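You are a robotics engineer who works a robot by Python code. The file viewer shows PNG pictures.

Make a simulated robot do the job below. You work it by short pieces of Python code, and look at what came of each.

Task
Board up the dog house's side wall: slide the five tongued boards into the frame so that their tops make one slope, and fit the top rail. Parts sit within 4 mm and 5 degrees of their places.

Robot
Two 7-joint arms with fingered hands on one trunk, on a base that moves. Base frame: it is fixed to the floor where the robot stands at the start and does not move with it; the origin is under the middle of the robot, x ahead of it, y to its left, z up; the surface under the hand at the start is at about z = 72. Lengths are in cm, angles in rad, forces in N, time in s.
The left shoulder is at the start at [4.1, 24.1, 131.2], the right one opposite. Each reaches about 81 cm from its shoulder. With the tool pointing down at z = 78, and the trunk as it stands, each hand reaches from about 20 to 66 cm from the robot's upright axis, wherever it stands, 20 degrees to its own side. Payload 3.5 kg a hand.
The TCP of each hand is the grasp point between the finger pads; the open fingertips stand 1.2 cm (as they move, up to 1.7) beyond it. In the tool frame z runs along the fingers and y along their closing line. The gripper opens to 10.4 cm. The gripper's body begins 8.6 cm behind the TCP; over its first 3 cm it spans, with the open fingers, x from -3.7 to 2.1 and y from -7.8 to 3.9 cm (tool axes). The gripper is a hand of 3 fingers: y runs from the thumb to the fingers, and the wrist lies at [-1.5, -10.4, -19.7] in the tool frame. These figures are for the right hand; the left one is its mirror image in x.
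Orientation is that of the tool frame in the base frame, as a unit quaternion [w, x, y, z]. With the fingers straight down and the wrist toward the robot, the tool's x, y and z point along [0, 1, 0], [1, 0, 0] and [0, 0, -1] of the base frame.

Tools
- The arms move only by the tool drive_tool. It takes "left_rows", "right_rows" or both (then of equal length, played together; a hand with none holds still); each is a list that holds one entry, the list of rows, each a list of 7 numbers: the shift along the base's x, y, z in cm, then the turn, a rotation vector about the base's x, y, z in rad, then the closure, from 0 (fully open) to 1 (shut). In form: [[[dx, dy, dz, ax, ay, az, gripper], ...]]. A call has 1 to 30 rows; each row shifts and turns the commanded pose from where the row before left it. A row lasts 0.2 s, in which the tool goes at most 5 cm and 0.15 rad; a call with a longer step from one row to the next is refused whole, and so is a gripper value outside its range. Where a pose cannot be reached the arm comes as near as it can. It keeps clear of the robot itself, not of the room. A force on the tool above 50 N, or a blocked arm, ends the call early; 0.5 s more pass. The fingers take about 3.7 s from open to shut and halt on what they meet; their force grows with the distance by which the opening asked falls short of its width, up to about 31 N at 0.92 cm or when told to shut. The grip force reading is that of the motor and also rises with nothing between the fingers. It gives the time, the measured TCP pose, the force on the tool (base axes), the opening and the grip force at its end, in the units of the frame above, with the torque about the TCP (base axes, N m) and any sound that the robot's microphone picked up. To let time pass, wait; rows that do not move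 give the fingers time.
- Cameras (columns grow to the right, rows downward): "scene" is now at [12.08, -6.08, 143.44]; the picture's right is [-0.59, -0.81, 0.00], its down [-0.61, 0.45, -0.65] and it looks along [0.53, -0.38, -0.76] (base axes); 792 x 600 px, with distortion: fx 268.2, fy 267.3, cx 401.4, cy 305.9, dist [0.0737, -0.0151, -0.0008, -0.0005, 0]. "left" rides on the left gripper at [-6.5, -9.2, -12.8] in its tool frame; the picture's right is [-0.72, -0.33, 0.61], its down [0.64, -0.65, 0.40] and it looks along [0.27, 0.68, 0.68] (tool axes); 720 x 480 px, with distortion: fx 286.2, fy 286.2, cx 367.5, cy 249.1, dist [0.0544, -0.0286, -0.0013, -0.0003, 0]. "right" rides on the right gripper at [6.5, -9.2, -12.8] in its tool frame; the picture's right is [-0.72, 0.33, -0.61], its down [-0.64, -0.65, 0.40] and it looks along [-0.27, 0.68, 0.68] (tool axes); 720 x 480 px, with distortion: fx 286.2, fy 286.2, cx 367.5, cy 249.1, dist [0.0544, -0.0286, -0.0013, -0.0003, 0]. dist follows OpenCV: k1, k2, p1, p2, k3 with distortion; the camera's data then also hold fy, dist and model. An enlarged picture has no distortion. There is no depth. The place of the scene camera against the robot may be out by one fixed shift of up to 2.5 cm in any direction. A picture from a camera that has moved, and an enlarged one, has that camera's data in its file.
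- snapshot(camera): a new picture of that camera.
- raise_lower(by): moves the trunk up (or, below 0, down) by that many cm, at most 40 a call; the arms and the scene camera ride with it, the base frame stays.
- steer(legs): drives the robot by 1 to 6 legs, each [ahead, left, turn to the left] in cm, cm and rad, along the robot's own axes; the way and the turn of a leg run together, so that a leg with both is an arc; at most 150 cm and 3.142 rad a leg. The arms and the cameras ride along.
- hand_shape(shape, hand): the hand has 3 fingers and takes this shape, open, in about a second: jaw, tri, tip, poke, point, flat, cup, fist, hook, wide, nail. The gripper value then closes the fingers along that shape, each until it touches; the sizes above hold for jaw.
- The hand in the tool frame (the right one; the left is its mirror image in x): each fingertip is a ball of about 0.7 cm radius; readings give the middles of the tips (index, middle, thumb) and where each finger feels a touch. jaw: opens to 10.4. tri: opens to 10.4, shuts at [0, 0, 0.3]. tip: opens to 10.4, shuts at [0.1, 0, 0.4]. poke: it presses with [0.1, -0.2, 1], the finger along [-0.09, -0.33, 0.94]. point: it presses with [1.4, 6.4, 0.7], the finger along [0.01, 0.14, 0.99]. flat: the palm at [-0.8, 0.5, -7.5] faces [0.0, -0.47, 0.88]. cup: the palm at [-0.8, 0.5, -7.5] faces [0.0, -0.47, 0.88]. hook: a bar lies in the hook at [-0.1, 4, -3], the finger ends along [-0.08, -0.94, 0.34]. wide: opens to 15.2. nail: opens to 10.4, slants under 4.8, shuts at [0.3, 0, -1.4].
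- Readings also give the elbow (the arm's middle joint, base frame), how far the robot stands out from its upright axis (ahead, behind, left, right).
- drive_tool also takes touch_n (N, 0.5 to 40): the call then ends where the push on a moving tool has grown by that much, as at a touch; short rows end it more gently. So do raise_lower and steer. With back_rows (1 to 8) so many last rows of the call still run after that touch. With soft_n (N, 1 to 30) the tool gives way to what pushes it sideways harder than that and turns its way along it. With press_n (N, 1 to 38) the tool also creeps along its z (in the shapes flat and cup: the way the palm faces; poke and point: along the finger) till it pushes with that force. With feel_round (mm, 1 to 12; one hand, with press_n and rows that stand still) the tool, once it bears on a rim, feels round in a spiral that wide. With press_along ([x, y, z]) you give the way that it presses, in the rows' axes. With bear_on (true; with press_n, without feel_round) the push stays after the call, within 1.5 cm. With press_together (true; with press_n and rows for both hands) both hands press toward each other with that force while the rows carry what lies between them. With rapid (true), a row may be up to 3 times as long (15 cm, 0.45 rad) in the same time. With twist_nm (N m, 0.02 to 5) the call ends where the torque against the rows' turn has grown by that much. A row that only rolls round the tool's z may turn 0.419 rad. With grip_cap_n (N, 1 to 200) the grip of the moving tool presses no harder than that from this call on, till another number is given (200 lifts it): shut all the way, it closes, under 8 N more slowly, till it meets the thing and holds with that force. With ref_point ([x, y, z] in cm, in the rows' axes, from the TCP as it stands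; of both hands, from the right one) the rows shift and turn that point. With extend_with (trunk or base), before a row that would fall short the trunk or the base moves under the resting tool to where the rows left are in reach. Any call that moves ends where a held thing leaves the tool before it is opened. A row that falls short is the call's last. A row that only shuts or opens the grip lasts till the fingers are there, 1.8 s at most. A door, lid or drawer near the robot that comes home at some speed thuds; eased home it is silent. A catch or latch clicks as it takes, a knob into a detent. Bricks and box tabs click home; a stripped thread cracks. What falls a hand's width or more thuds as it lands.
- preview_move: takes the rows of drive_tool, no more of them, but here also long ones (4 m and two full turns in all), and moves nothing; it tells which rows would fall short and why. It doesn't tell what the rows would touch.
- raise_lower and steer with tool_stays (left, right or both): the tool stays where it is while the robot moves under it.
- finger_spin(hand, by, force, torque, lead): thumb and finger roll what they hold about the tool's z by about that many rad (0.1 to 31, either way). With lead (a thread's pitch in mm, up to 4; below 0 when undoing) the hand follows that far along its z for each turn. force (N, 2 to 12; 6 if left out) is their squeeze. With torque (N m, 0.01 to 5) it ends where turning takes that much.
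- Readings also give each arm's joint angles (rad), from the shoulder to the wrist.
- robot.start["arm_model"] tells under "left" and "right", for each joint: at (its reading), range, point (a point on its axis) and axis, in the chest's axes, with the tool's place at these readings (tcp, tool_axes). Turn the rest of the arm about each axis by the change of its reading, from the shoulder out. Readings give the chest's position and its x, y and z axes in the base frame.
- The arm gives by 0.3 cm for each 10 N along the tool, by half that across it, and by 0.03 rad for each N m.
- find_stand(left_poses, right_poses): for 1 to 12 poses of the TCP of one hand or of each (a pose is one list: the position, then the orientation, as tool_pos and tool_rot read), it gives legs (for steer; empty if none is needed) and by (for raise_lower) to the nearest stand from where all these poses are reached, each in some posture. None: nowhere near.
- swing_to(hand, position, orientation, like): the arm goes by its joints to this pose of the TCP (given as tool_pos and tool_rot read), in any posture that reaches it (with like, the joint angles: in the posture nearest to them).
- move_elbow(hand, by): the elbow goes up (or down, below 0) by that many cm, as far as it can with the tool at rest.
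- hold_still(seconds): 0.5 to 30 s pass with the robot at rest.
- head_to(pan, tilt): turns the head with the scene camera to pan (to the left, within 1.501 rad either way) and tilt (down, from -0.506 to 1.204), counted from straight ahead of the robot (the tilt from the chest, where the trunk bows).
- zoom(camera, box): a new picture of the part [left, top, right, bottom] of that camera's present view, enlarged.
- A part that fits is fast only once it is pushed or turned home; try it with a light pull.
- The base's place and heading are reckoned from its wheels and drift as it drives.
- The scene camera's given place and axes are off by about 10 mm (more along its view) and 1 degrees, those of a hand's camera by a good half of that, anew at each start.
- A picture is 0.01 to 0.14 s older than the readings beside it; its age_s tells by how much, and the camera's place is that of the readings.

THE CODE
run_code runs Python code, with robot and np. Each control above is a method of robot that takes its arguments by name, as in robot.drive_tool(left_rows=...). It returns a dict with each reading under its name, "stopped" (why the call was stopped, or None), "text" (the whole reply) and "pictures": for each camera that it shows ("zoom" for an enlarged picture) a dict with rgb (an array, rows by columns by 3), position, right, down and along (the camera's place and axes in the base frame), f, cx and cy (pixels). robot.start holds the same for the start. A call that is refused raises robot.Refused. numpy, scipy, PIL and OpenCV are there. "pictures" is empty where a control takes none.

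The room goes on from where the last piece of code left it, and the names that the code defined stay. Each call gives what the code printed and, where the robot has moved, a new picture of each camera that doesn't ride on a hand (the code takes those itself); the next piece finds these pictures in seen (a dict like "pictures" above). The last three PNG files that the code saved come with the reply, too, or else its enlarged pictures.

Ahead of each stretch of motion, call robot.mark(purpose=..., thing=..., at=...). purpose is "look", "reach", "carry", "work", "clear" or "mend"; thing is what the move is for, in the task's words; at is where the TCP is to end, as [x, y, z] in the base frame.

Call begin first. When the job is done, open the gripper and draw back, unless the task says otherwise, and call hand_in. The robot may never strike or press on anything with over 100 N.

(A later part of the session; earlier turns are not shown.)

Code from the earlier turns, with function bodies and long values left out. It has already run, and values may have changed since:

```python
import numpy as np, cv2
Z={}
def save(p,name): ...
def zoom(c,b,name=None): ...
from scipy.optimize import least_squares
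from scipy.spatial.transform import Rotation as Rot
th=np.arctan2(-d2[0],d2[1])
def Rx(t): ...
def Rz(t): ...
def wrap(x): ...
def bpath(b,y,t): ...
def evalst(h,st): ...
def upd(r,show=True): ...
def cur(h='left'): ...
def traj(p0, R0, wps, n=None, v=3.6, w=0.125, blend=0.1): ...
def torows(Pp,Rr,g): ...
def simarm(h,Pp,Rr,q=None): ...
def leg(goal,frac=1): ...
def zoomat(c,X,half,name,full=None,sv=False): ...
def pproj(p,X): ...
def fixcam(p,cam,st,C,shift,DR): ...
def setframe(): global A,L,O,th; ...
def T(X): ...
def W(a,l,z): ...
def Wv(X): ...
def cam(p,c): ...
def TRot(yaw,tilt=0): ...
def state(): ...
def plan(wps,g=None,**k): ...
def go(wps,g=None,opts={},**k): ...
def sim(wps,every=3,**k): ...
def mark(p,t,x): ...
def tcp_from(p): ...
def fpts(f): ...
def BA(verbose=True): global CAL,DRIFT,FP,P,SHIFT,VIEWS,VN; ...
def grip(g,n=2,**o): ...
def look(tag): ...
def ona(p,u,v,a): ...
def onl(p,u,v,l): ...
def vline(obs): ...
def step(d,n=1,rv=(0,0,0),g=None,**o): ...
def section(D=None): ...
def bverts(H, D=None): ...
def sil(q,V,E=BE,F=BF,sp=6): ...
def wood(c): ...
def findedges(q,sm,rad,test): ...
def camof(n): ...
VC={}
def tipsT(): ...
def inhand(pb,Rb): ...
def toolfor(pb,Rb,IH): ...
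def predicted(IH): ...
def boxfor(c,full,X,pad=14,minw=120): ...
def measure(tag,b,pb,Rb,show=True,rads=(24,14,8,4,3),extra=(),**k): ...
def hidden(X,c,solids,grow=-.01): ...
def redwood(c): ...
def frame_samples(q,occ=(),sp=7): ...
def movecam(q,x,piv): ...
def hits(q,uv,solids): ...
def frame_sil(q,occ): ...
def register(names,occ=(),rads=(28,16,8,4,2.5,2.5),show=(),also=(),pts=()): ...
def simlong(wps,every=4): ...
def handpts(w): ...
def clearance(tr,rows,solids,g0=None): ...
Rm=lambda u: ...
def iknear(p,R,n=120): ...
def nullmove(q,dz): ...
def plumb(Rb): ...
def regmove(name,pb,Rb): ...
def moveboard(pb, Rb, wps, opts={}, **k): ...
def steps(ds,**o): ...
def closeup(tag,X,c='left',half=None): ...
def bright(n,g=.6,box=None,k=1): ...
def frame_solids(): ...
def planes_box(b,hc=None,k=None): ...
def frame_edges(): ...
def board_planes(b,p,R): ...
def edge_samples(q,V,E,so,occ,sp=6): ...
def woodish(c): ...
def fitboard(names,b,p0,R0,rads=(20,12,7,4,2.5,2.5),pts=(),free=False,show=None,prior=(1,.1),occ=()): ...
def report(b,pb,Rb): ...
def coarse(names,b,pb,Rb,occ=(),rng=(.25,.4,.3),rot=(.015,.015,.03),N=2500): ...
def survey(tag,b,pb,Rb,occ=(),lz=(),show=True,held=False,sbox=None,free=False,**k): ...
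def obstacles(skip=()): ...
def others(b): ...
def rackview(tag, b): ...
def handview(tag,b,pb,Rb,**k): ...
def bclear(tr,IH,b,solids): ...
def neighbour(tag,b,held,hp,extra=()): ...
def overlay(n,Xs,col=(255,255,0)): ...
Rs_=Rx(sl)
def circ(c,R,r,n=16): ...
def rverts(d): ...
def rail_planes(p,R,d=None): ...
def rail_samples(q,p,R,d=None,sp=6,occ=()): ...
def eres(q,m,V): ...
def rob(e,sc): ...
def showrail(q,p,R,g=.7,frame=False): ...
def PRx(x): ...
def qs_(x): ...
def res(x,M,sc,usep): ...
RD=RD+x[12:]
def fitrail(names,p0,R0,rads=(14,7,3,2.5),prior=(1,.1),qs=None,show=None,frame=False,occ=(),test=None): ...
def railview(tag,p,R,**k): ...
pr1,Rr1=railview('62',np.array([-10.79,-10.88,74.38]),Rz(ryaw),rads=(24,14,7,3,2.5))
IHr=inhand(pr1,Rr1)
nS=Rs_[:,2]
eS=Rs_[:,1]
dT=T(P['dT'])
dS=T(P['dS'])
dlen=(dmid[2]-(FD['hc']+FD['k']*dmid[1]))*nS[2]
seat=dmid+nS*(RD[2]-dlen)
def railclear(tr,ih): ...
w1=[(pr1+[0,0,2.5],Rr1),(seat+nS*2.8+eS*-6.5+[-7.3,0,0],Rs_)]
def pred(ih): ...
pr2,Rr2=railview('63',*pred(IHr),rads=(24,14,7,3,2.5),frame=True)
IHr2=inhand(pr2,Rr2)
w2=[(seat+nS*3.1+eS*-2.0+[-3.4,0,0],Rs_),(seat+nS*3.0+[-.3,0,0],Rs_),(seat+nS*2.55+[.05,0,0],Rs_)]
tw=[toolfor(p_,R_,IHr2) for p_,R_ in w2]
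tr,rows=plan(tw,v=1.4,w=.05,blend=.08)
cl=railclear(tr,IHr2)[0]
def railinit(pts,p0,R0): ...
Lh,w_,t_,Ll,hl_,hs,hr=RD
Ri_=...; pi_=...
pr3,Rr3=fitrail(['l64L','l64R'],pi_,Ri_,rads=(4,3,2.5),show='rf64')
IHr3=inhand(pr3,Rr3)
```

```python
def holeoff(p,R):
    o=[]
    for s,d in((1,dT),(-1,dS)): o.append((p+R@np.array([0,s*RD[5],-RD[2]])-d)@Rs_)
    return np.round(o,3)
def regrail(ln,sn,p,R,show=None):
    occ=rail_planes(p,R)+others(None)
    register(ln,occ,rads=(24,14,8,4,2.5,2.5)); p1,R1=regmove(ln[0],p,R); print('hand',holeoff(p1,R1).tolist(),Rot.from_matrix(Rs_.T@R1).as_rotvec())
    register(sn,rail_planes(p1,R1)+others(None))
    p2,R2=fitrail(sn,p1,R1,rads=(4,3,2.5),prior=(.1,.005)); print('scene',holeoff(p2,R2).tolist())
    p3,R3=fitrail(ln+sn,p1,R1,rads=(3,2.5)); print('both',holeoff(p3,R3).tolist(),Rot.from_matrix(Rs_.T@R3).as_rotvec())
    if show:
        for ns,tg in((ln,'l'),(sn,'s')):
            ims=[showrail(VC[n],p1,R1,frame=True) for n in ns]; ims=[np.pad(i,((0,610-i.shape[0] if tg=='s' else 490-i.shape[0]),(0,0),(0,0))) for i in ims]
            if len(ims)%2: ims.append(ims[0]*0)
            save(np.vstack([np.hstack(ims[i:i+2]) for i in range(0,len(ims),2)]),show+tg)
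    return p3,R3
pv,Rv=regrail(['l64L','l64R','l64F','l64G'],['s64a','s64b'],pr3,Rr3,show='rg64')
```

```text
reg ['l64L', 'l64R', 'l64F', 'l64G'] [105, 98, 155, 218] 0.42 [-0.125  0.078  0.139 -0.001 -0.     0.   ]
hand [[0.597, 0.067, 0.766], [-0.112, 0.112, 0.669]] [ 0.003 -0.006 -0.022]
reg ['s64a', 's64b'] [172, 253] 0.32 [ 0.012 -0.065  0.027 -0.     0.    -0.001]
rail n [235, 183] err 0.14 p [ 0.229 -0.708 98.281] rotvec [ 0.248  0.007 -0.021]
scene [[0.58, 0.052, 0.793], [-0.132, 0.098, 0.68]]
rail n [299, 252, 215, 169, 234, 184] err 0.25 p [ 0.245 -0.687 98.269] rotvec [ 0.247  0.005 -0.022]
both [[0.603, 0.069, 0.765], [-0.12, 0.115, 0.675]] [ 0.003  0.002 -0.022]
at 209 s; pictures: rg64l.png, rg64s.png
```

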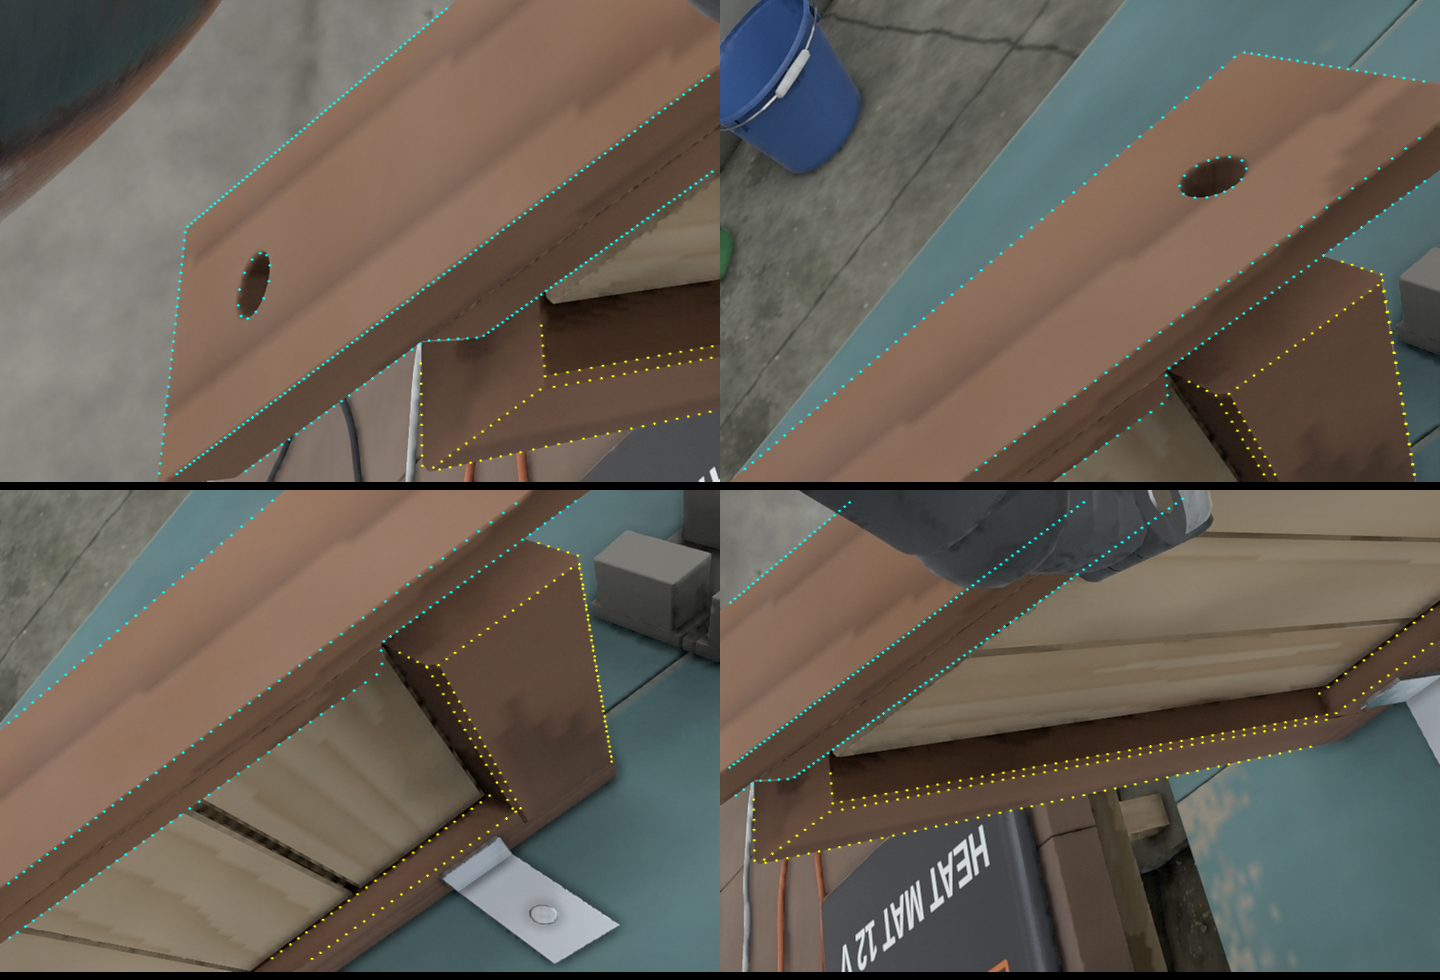

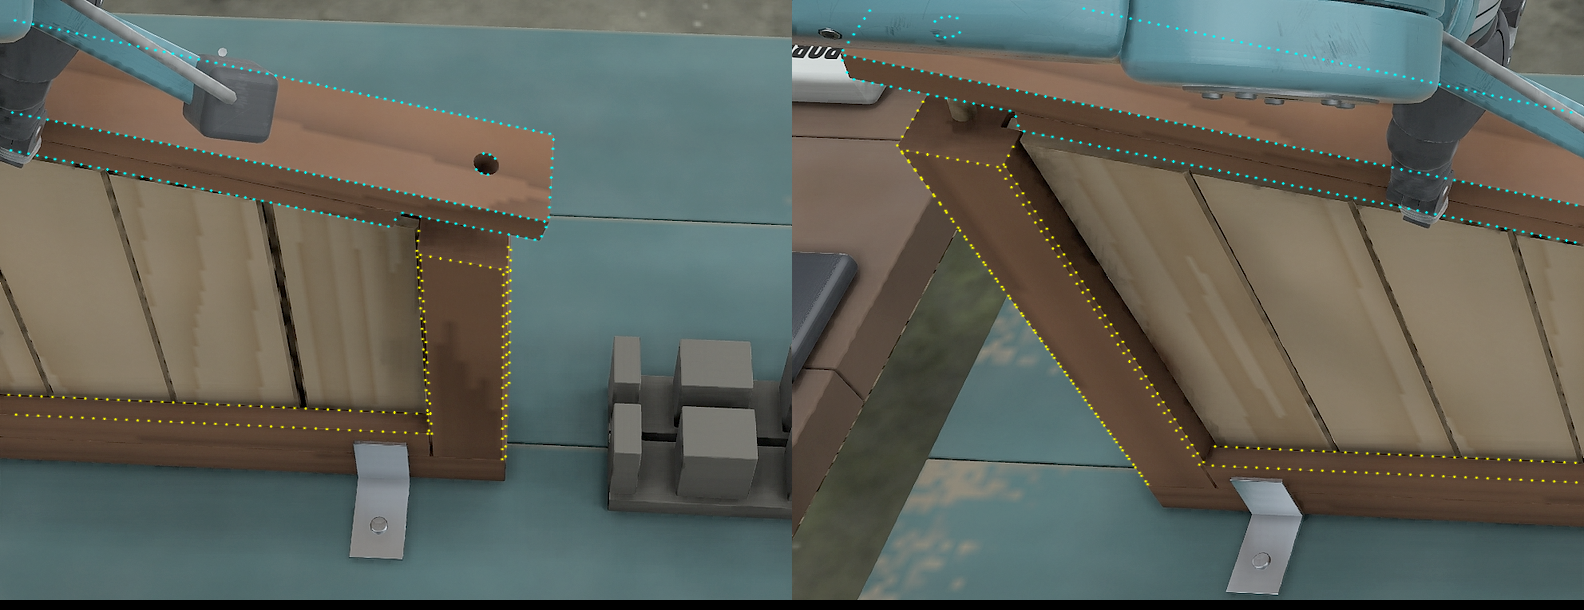

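```python
def railcorr(p,R,h,ih,n=2,**o):
    # bring the rail (seen at p,R) to h over its seat
    Rt=R@ih[1].T; t0=p-Rt@ih[0]; Rt1=Rs_@ih[1].T; t1=seat+nS*h-Rt1@ih[0]
    d=np.r_[t1-t0,Rot.from_matrix(Rt1@Rt.T).as_rotvec()]; print('corr',d); return steps([d/n]*n,**o)
def railmeas(tag,ih,show=None):
    p,R=pred(ih); look(tag); ns=[]
    for s,nm in((1,'L'),(-1,'R')):
        X=p+np.array([(a_,s*y_,z_) for a_ in(-2,2) for y_ in(12,19) for z_ in(0,-2.3)])@R.T
        n='l'+tag+nm; Z[n]=zoom('left',boxfor('left',Z['l'+tag],X,12)); ns.append(n)
    Z['l'+tag+'F']=zoom('left',[540,100,720,330]); Z['l'+tag+'G']=zoom('left',[225,380,480,480])
    Z['s'+tag+'a']=zoom('scene',[340,300,432,400]); Z['s'+tag+'b']=zoom('scene',[215,290,347,390])
    p,R=fitrail(ns,p,R,rads=(45,30,18,10,5,3,2.5)); ih2=inhand(p,R); print('in hand',ih2[0],Rot.from_matrix(ih[1].T@ih2[1]).as_rotvec())
    return regrail(ns+['l'+tag+'F','l'+tag+'G'],['s'+tag+'a','s'+tag+'b'],p,R,show=show)+(ih2,)
r=railcorr(pv,Rv,dlen+.25,IHr3)
pv,Rv,IHr4=railmeas('65',IHr3,show='rg65')
```

```text
corr [-0.245  0.03  -0.477 -0.003 -0.008  0.021]
t 209.9 stop None | tcp [ 0.272 -0.583 96.94 ] y [1.    0.009 0.008] z [ 0.005  0.249 -0.969] 
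 F [ 0.45  -0.691 -0.4  ] M [ 0.048 -0.015 -0.01 ] w 3.36 gf 14.9 tips [[-0.6, 2.09, 0.35], [1.13, 2.15, 0.38], [-0.1, -2.76, 0.29]] 
 q [0.468, 1.286, -0.885, 2.285, 0.396, -1.602, 1.456] elbow [-15.  23. 122.] chest [12.98, -28.23, 131.03]
 touch [[-0.58, 1.76, 0.4], [1.1, 1.65, 0.39], [-0.11, -2.26, 0.32]] mean F None None
rail n [285, 270] err 0.25 p [-0.064 -0.758 97.715] rotvec [ 0.255 -0.004  0.034]
in hand [ 0.027 -0.332 -0.795] [0.006 0.009 0.033]
reg ['l65L', 'l65R', 'l65F', 'l65G'] [100, 113, 166, 222] 0.38 [-0.057  0.012  0.122 -0.004  0.    -0.002]
hand [[-0.624, -0.158, 0.398], [0.419, -0.103, 0.182]] [ 0.007 -0.     0.032]
reg ['s65a', 's65b'] [179, 250] 0.24 [ 0.026 -0.058  0.011 -0.     0.    -0.   ]
rail n [253, 227] err 0.1 p [-0.111 -0.847 97.761] rotvec [ 0.253 -0.007  0.032]
scene [[-0.649, -0.207, 0.407], [0.435, -0.15, 0.123]]
rail n [309, 265, 213, 191, 253, 226] err 0.36 p [-0.101 -0.833 97.776] rotvec [ 0.253 -0.01   0.032]
both [[-0.633, -0.191, 0.408], [0.446, -0.134, 0.146]] [ 0.009 -0.006  0.033]
at 210 s; pictures: scene, rg65l.png, rg65s.png
```

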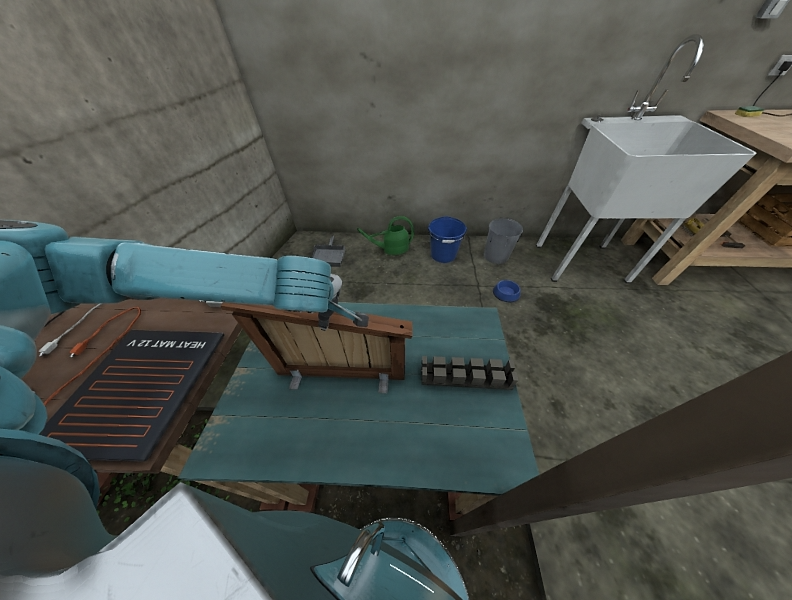

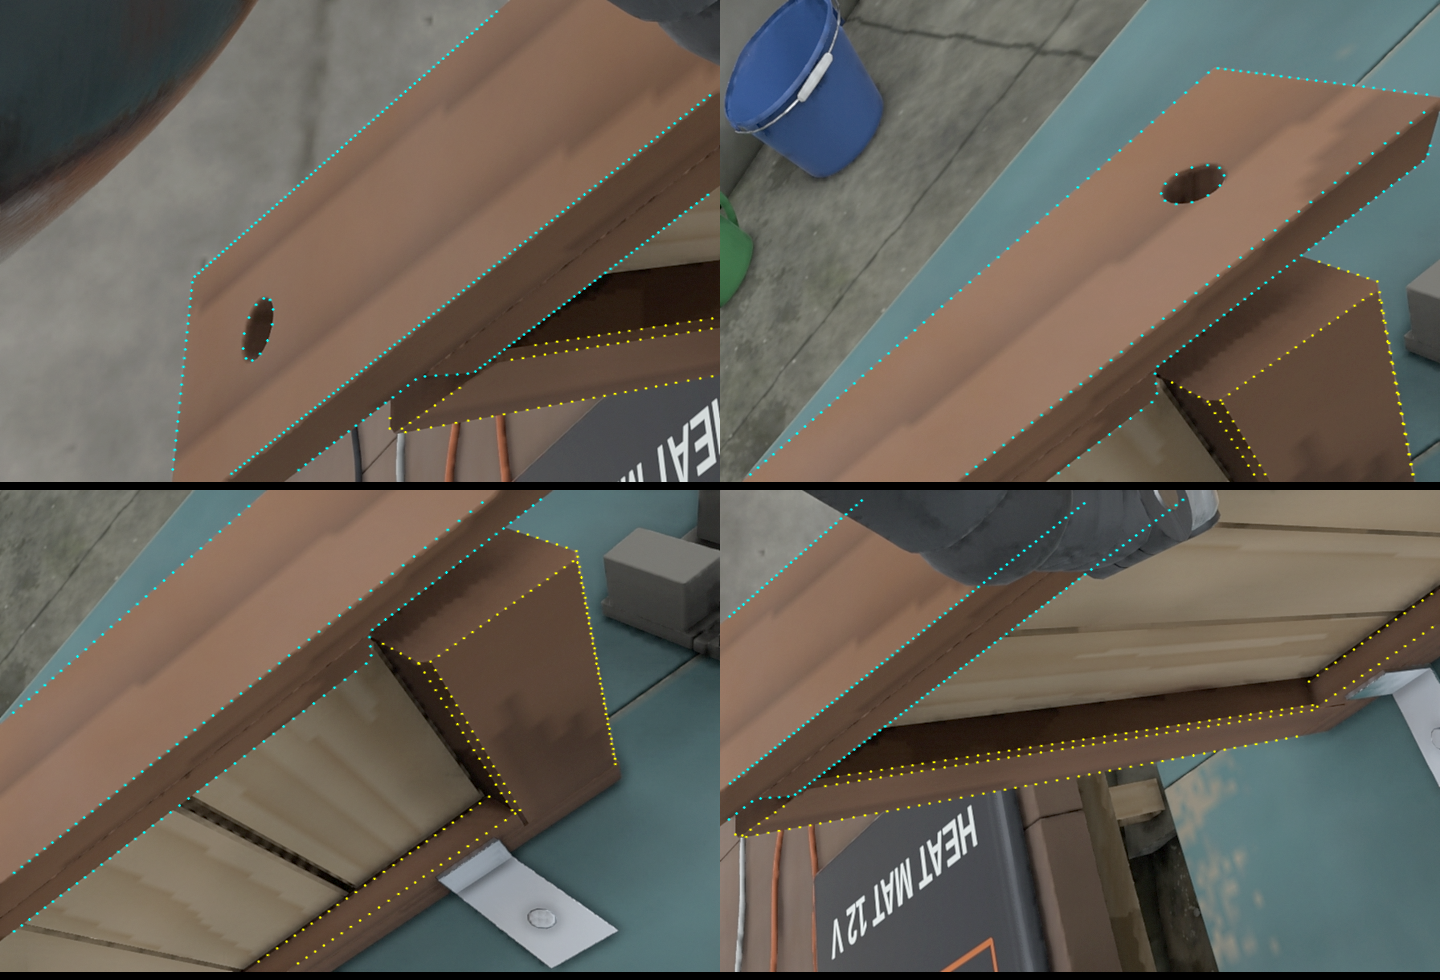

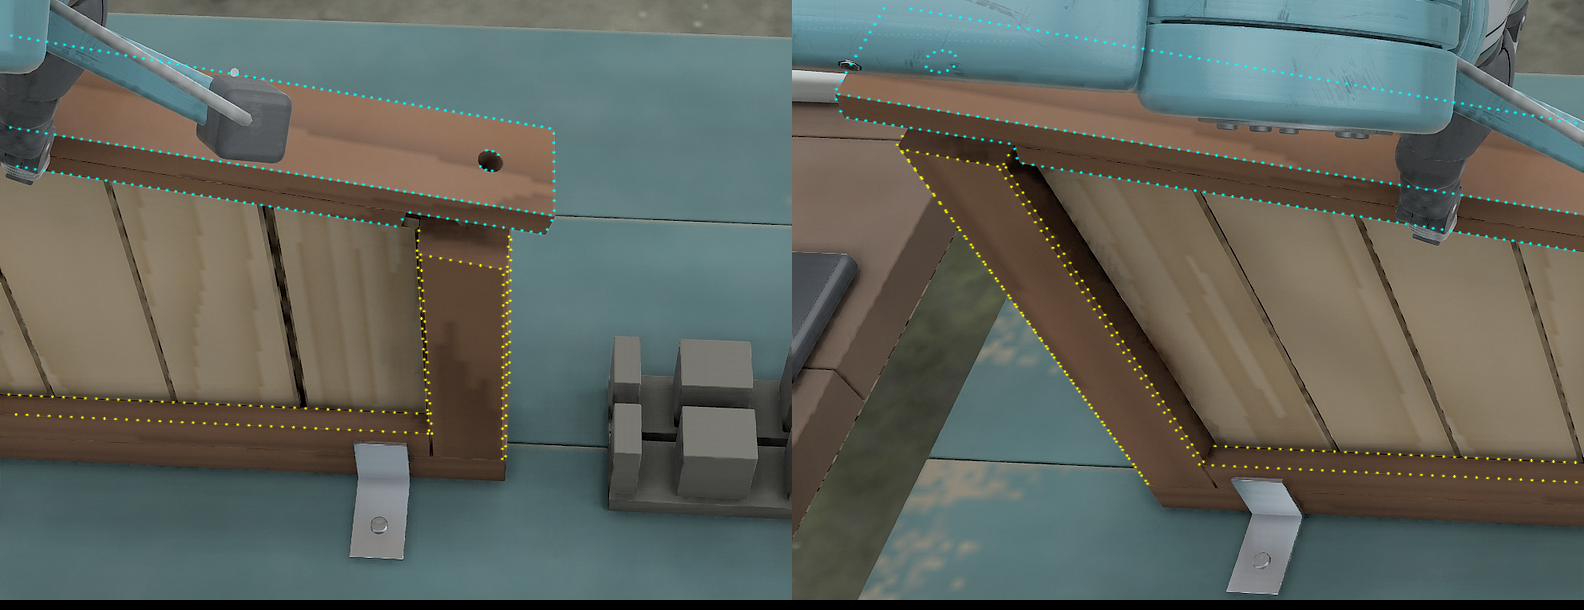

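```python
def quick(ih,tag='q'):
    p,R=pred(ih); ns=['l'+tag+'L','l'+tag+'R']
    Z[ns[0]]=zoom('left',[160,355,300,480]); Z[ns[1]]=zoom('left',[520,10,720,210])
    p,R=fitrail(ns,p,R,rads=(45,30,18,10,5,3,2.5)); i2=inhand(p,R); print('   in hand',i2[0],'yaw',round(i2[1][0,0],4),'pitch',round(i2[1][2,1],4),'roll',round(i2[1][2,0],4)); return i2
IHq=quick(IHr4)
for i in range(2):
    r=upd(robot.hold_still(seconds=.5),False); state(); IHq=quick(IHq)
```

```text
rail n [309, 259] err 0.25 p [-0.063 -0.759 97.712] rotvec [ 0.255 -0.004  0.034]
   in hand [ 0.025 -0.33  -0.793] yaw 0.0227 pitch -0.004 roll 0.0052
t 210.4 stop None | tcp [ 0.288 -0.599 96.95 ] y [1.    0.009 0.011] z [ 0.008  0.249 -0.968] 
 F [-0.916 -0.105 -1.6  ] M [-0.006 -0.013 -0.04 ] w 3.36 gf 15.7 tips [[-0.6, 2.09, 0.35], [1.13, 2.15, 0.38], [-0.1, -2.76, 0.29]] 
 q [0.469, 1.286, -0.885, 2.285, 0.396, -1.602, 1.456] elbow [-15.  23. 122.] chest [12.98, -28.24, 131.03]
rail n [312, 258] err 0.23 p [-0.033 -0.77  97.72 ] rotvec [ 0.255 -0.005  0.033]
   in hand [ 0.029 -0.314 -0.791] yaw 0.0223 pitch -0.0038 roll 0.0078
t 210.9 stop None | tcp [ 0.294 -0.586 96.96 ] y [1.    0.009 0.011] z [ 0.008  0.249 -0.968] 
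 F [-0.421  0.913 -1.2  ] M [-0.015 -0.048 -0.01 ] w 3.33 gf 14.9 tips [[-0.6, 2.09, 0.35], [1.13, 2.15, 0.38], [0.01, -2.84, 0.24]] 
 q [0.469, 1.286, -0.885, 2.285, 0.396, -1.602, 1.456] elbow [-15.  23. 122.] chest [12.98, -28.23, 131.03]
rail n [323, 259] err 0.24 p [-0.039 -0.72  97.73 ] rotvec [ 0.256 -0.005  0.018]
   in hand [ 0.066 -0.326 -0.782] yaw 0.0067 pitch -0.0043 roll 0.0058
at 211 s; pictures: scene, 721_zoom.png, 723_zoom.png, 724_zoom.png
```

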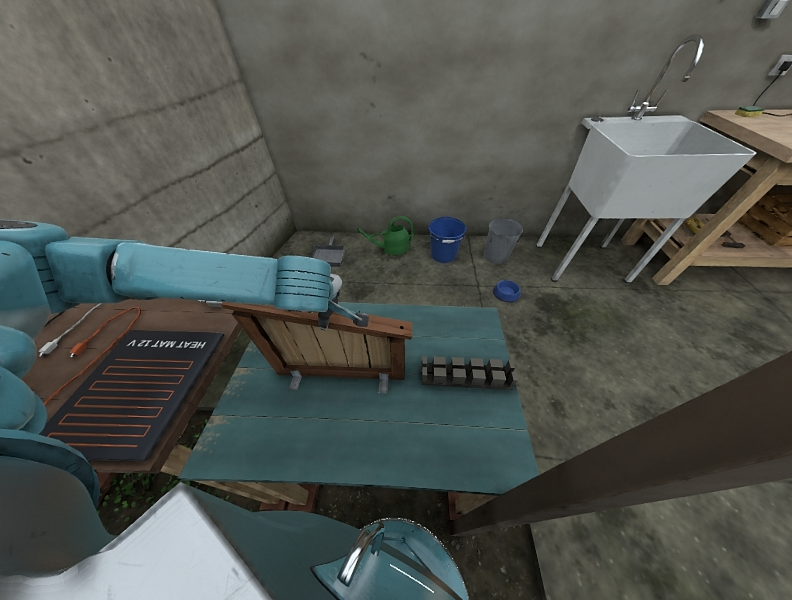

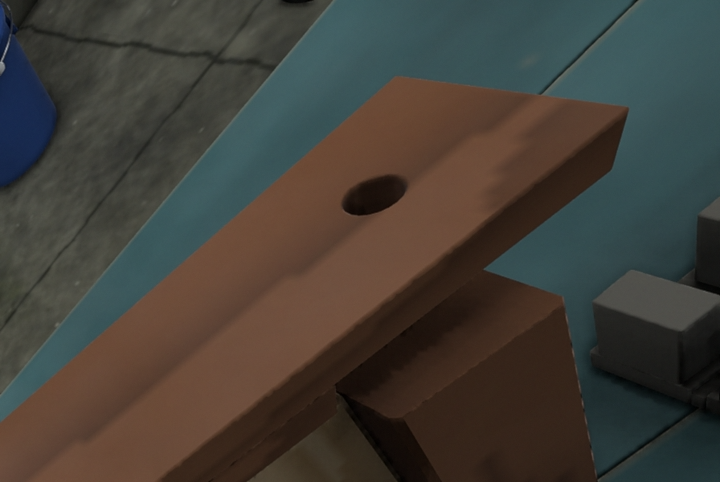

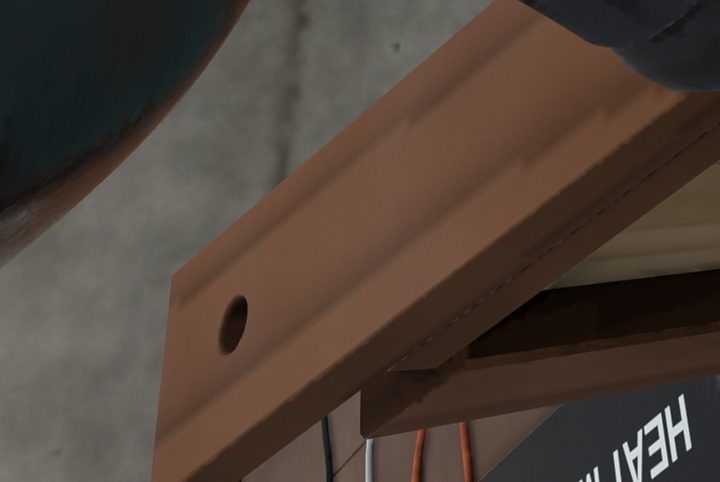

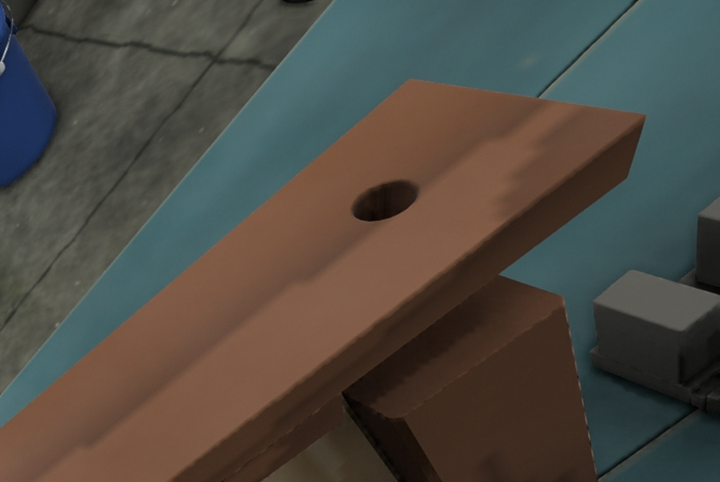

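```python
pv,Rv,IHr5=railmeas('66',IHq)
def corrvec(p,R,h,ih,Rt_=None):
    Rt_=Rs_ if Rt_ is None else Rt_
    Rt=R@ih[1].T; t0=p-Rt@ih[0]; Rt1=Rt_@ih[1].T; t1=seat+nS*h-Rt1@ih[0]
    return np.r_[t1-t0,Rot.from_matrix(Rt1@Rt.T).as_rotvec()]
d=corrvec(pv,Rv,dlen+.17,IHr5,Rx(.004)@Rs_); print(d)
assert np.abs(d[:3]).max()<.4 and np.abs(d[3:]).max()<.04
r=steps([d,np.r_[-nS*.15,0,0,0],np.r_[-nS*.32,0,0,0]])
pv,Rv,IHr6=railmeas('67',IHr5,show='rg67')
```

```text
rail n [296, 260] err 0.24 p [-0.045 -0.736 97.722] rotvec [ 0.257 -0.01   0.018]
in hand [ 0.049 -0.332 -0.777] [ 0.001 -0.005  0.001]
reg ['l66L', 'l66R', 'l66F', 'l66G'] [102, 106, 163, 227] 0.36 [-0.054  0.003  0.139 -0.004  0.    -0.002]
hand [[-0.346, -0.132, 0.446], [0.206, -0.088, 0.175]] [ 0.009 -0.008  0.017]
reg ['s66a', 's66b'] [182, 258] 0.3 [ 0.019 -0.061  0.012 -0.    -0.    -0.   ]
rail n [250, 225] err 0.11 p [-0.079 -0.828 97.785] rotvec [ 0.255 -0.009  0.017]
scene [[-0.373, -0.175, 0.456], [0.233, -0.13, 0.112]]
rail n [295, 262, 218, 185, 250, 223] err 0.35 p [-0.077 -0.812 97.809] rotvec [ 0.254 -0.011  0.016]
both [[-0.352, -0.154, 0.455], [0.22, -0.11, 0.152]] [ 0.01  -0.009  0.017]
[ 0.069  0.163 -0.1   -0.006  0.013 -0.015]
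t 211.8 stop None | tcp [ 0.214 -0.233 96.31 ] y [ 1.    -0.005 -0.004] z [-0.003  0.241 -0.97 ] 
 F [ 0.29  -0.534 -0.9  ] M [ 0.013 -0.006  0.01 ] w 3.33 gf 14.8 tips [[-0.6, 2.09, 0.35], [1.13, 2.15, 0.38], [0.01, -2.84, 0.24]] 
 q [0.454, 1.306, -0.887, 2.274, 0.403, -1.555, 1.452] elbow [-15.  23. 122.] chest [12.98, -28.23, 131.03]
 touch [[-0.56, 1.69, 0.35], [1.04, 1.65, 0.31], [-0.05, -2.35, 0.29]] mean F None None
rail n [281, 263] err 0.24 p [-0.125 -0.517 97.139] rotvec [ 0.24  -0.007 -0.001]
in hand [-0.078 -0.341 -0.872] [-0.009 -0.01  -0.002]
reg ['l67L', 'l67R', 'l67F', 'l67G'] [108, 113, 151, 214] 0.4 [0.064 0.048 0.088 0.    0.001 0.001]
hand [[-0.079, 0.032, -0.427], [-0.071, 0.07, -0.283]] [-0.004 -0.006  0.   ]
reg ['s67a', 's67b'] [171, 258] 0.28 [ 0.012 -0.065  0.006 -0.     0.    -0.001]
rail n [249, 228] err 0.1 p [-0.061 -0.485 97.225] rotvec [0.242 0.002 0.002]
scene [[-0.098, 0.01, -0.386], [-0.028, 0.048, -0.298]]
rail n [298, 272, 219, 192, 248, 226] err 0.31 p [-0.068 -0.456 97.223] rotvec [0.24  0.003 0.   ]
both [[-0.073, 0.035, -0.426], [-0.072, 0.073, -0.276]] [-0.004  0.003  0.   ]
at 212 s; pictures: scene, rg67l.png, rg67s.png
```

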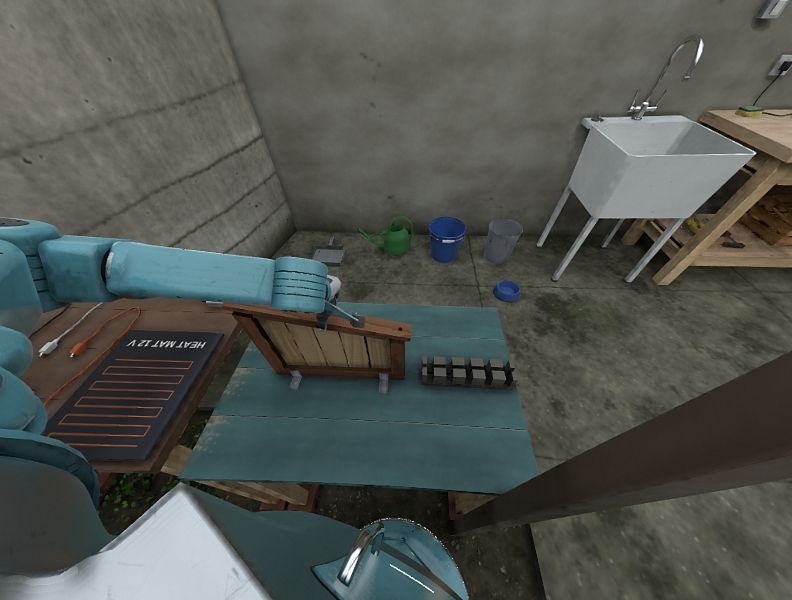

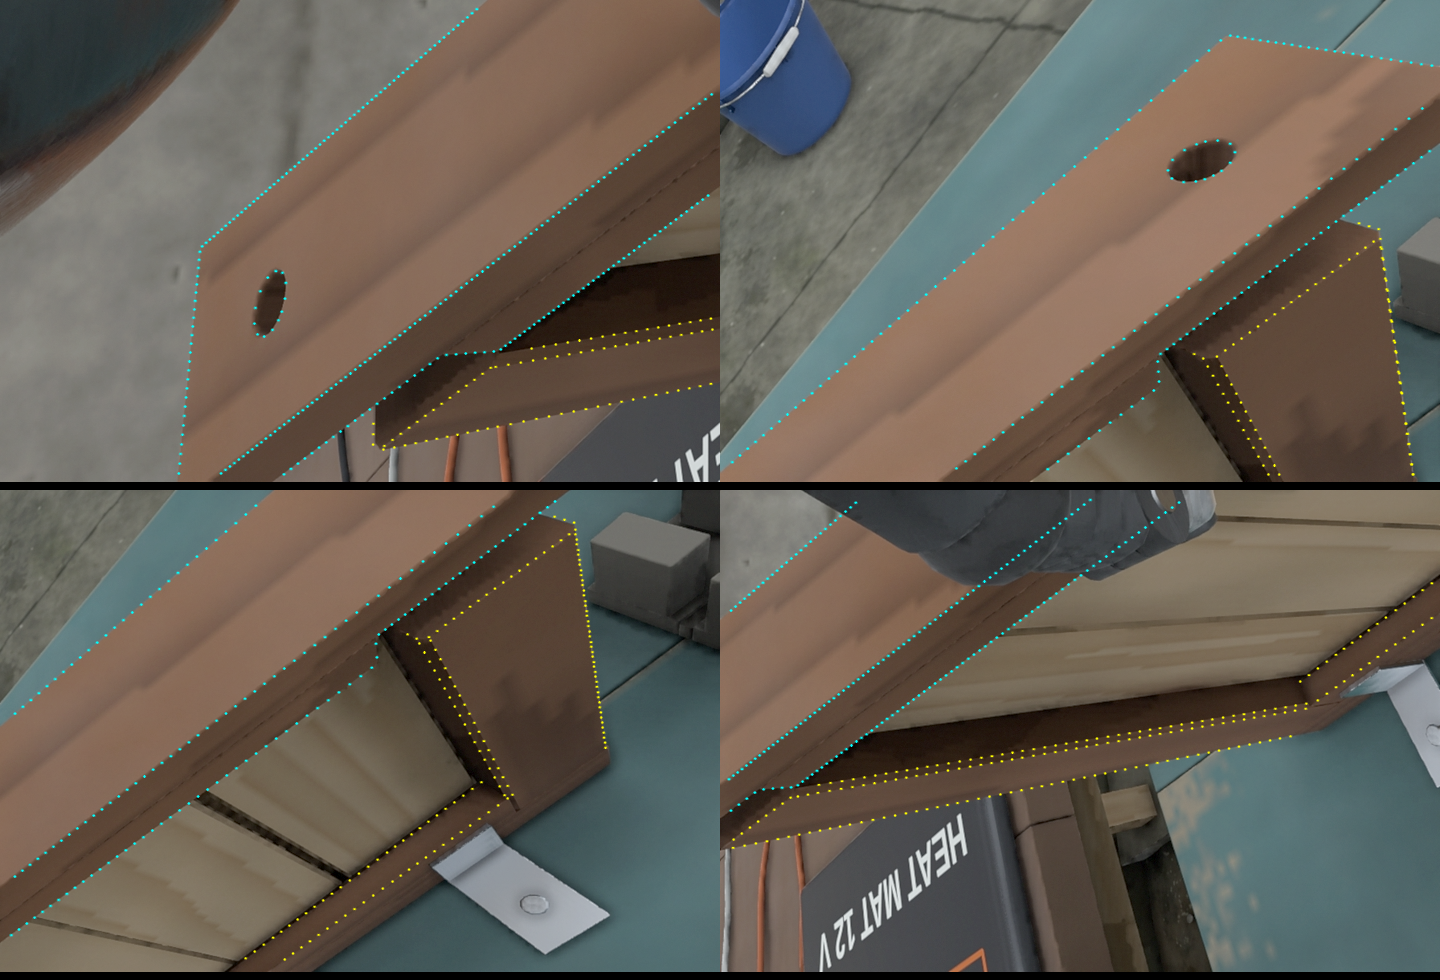

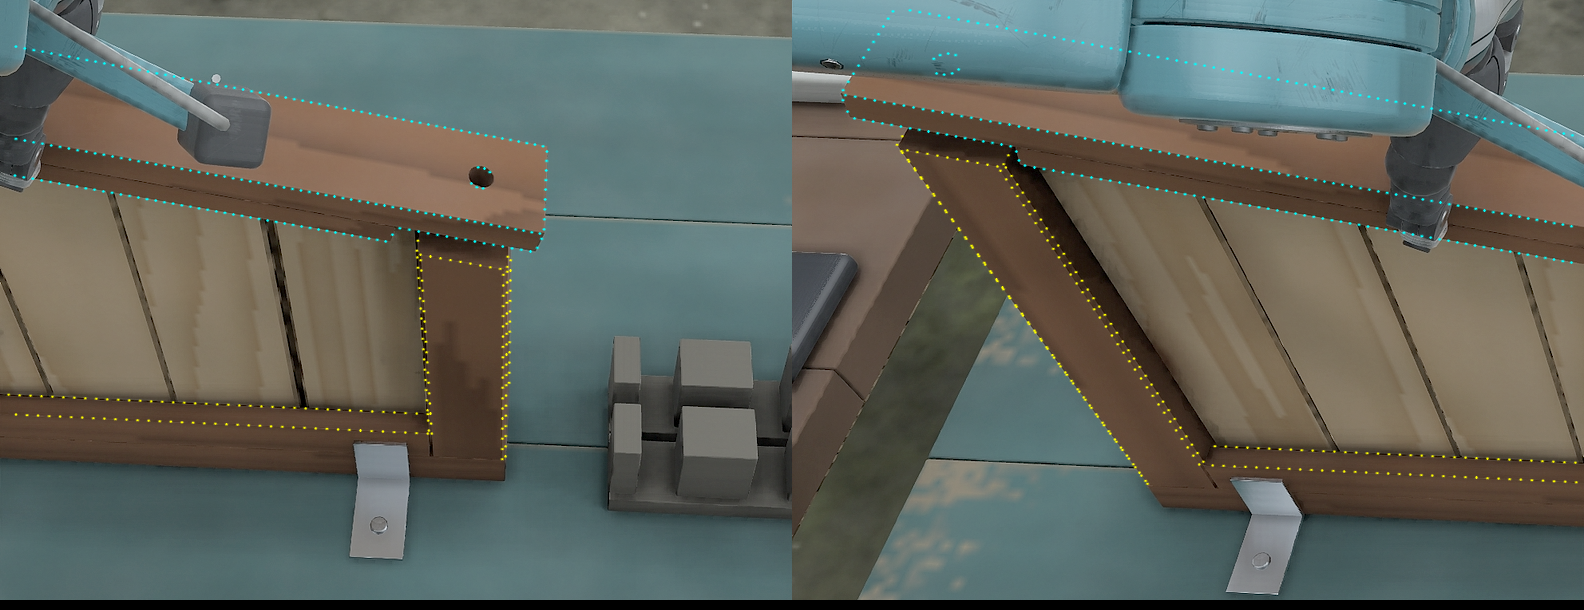

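```python
r=steps([np.r_[-nS*.2+[.05,0,0],0,0,0]]+[np.r_[-nS*.2,0,0,0]]*7+[np.r_[-nS*.1,0,0,0]]*2,touch_n=6)
print(r['text'])
pv,Rv,IHr7=railmeas('68',IHr6,show='rg68'); print('gap',holeoff(pv,Rv)[:,2]+dlen)
```

```text
t 214.0 stop None | tcp [ 0.379 -0.007 94.91 ] y [ 1.    -0.005 -0.001] z [-0.     0.242 -0.97 ] 
 F [ 1.5  -1.28  3.7 ] M [-0.013  0.006  0.   ] w 3.33 gf 14.9 tips [[-0.6, 2.09, 0.35], [1.04, 2.27, 0.3], [0.01, -2.84, 0.24]] 
 q [0.457, 1.304, -0.944, 2.239, 0.367, -1.508, 1.478] elbow [-15.  23. 122.] chest [12.85, -28.27, 131.2]
 touch [[-0.6, 1.73, 0.43], [1.13, 1.68, 0.34], [0.06, -2.31, 0.39]] mean F None None
time_s: 214.0
left_tool_pos: [65.77, -27.85, 94.91]
left_tool_rot: [-0.071, 0.81, 0.574, 0.099]
left_wrist_force: [1.0, -1.7, 3.7]
left_ft_torque: [-0.01, 0.01, 0.0]
left_gripper_width: 3.33
left_grasp_force: 14.9
left_shape: jaw
left_fingertips: [[-0.6, 2.09, 0.35], [1.04, 2.27, 0.3], [0.01, -2.84, 0.24]]
left_touch: [[-0.6, 1.73, 0.43], [1.13, 1.68, 0.34], [0.06, -2.31, 0.39]]
left_joint angles: [0.457, 1.304, -0.944, 2.239, 0.367, -1.508, 1.478]
left_elbow: [58.46, -1.12, 122.44]
right_tool_pos: [-4.34, -57.67, 59.01]
right_tool_rot: [0.0, 0.942, 0.337, 0.001]
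right_wrist_force: [0.6, 0.0, -0.4]
right_ft_torque: [0.03, 0.0, -0.02]
right_gripper_width: 10.36
right_grasp_force: 0.1
right_shape: jaw
right_fingertips: [[0.53, 5.83, 0.35], [-1.06, 5.88, 0.37], [-0.01, -5.93, 0.2]]
right_joint angles: [0.269, 0.637, -2.039, 1.038, -0.911, -0.901, 2.724]
right_elbow: [-14.19, -58.15, 105.9]
left joints allow a turn about the tool's z of: [4.363, -1.396]
trunk travel left (down, up): [-40.6, 34.8]
robot x, y, heading: [11.39, -26.33, -0.887]
stands out: [40.5, 24.0, 59.5, 47.0]
chest position: [12.85, -28.27, 131.2]
chest axes: [[0.6312, -0.7734, -0.058], [0.7747, 0.6323, 0.0004], [0.0364, -0.0452, 0.9983]]
head pan, tilt: [0.62, 0.86]
rail n [253, 216] err 0.24 p [ 0.108 -0.215 95.699] rotvec [ 0.247 -0.006 -0.001]
in hand [-0.013 -0.271 -0.816] [ 0.006  0.004 -0.   ]
reg ['l68L', 'l68R', 'l68F', 'l68G'] [108, 100, 141, 223] 0.23 [-0.094  0.131  0.199 -0.002  0.001  0.001]
hand [[-0.001, 0.063, -1.741], [0.006, 0.101, -1.76]] [ 0.001 -0.005  0.   ]
reg ['s68a', 's68b'] [153, 243] 0.29 [ 0.034 -0.061 -0.005 -0.    -0.    -0.001]
rail n [243, 217] err 0.09 p [-0.005 -0.115 95.752] rotvec [0.246 0.001 0.001]
scene [[-0.022, 0.018, -1.841], [0.009, 0.056, -1.881]]
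rail n [251, 212, 201, 189, 235, 205] err 0.61 p [-0.    -0.113 95.859] rotvec [ 0.246 -0.005 -0.   ]
both [[-0.004, 0.045, -1.735], [0.016, 0.083, -1.779]] [ 0.002 -0.005  0.001]
gap [0.159 0.115]
at 214 s; pictures: scene, rg68l.png, rg68s.png
```

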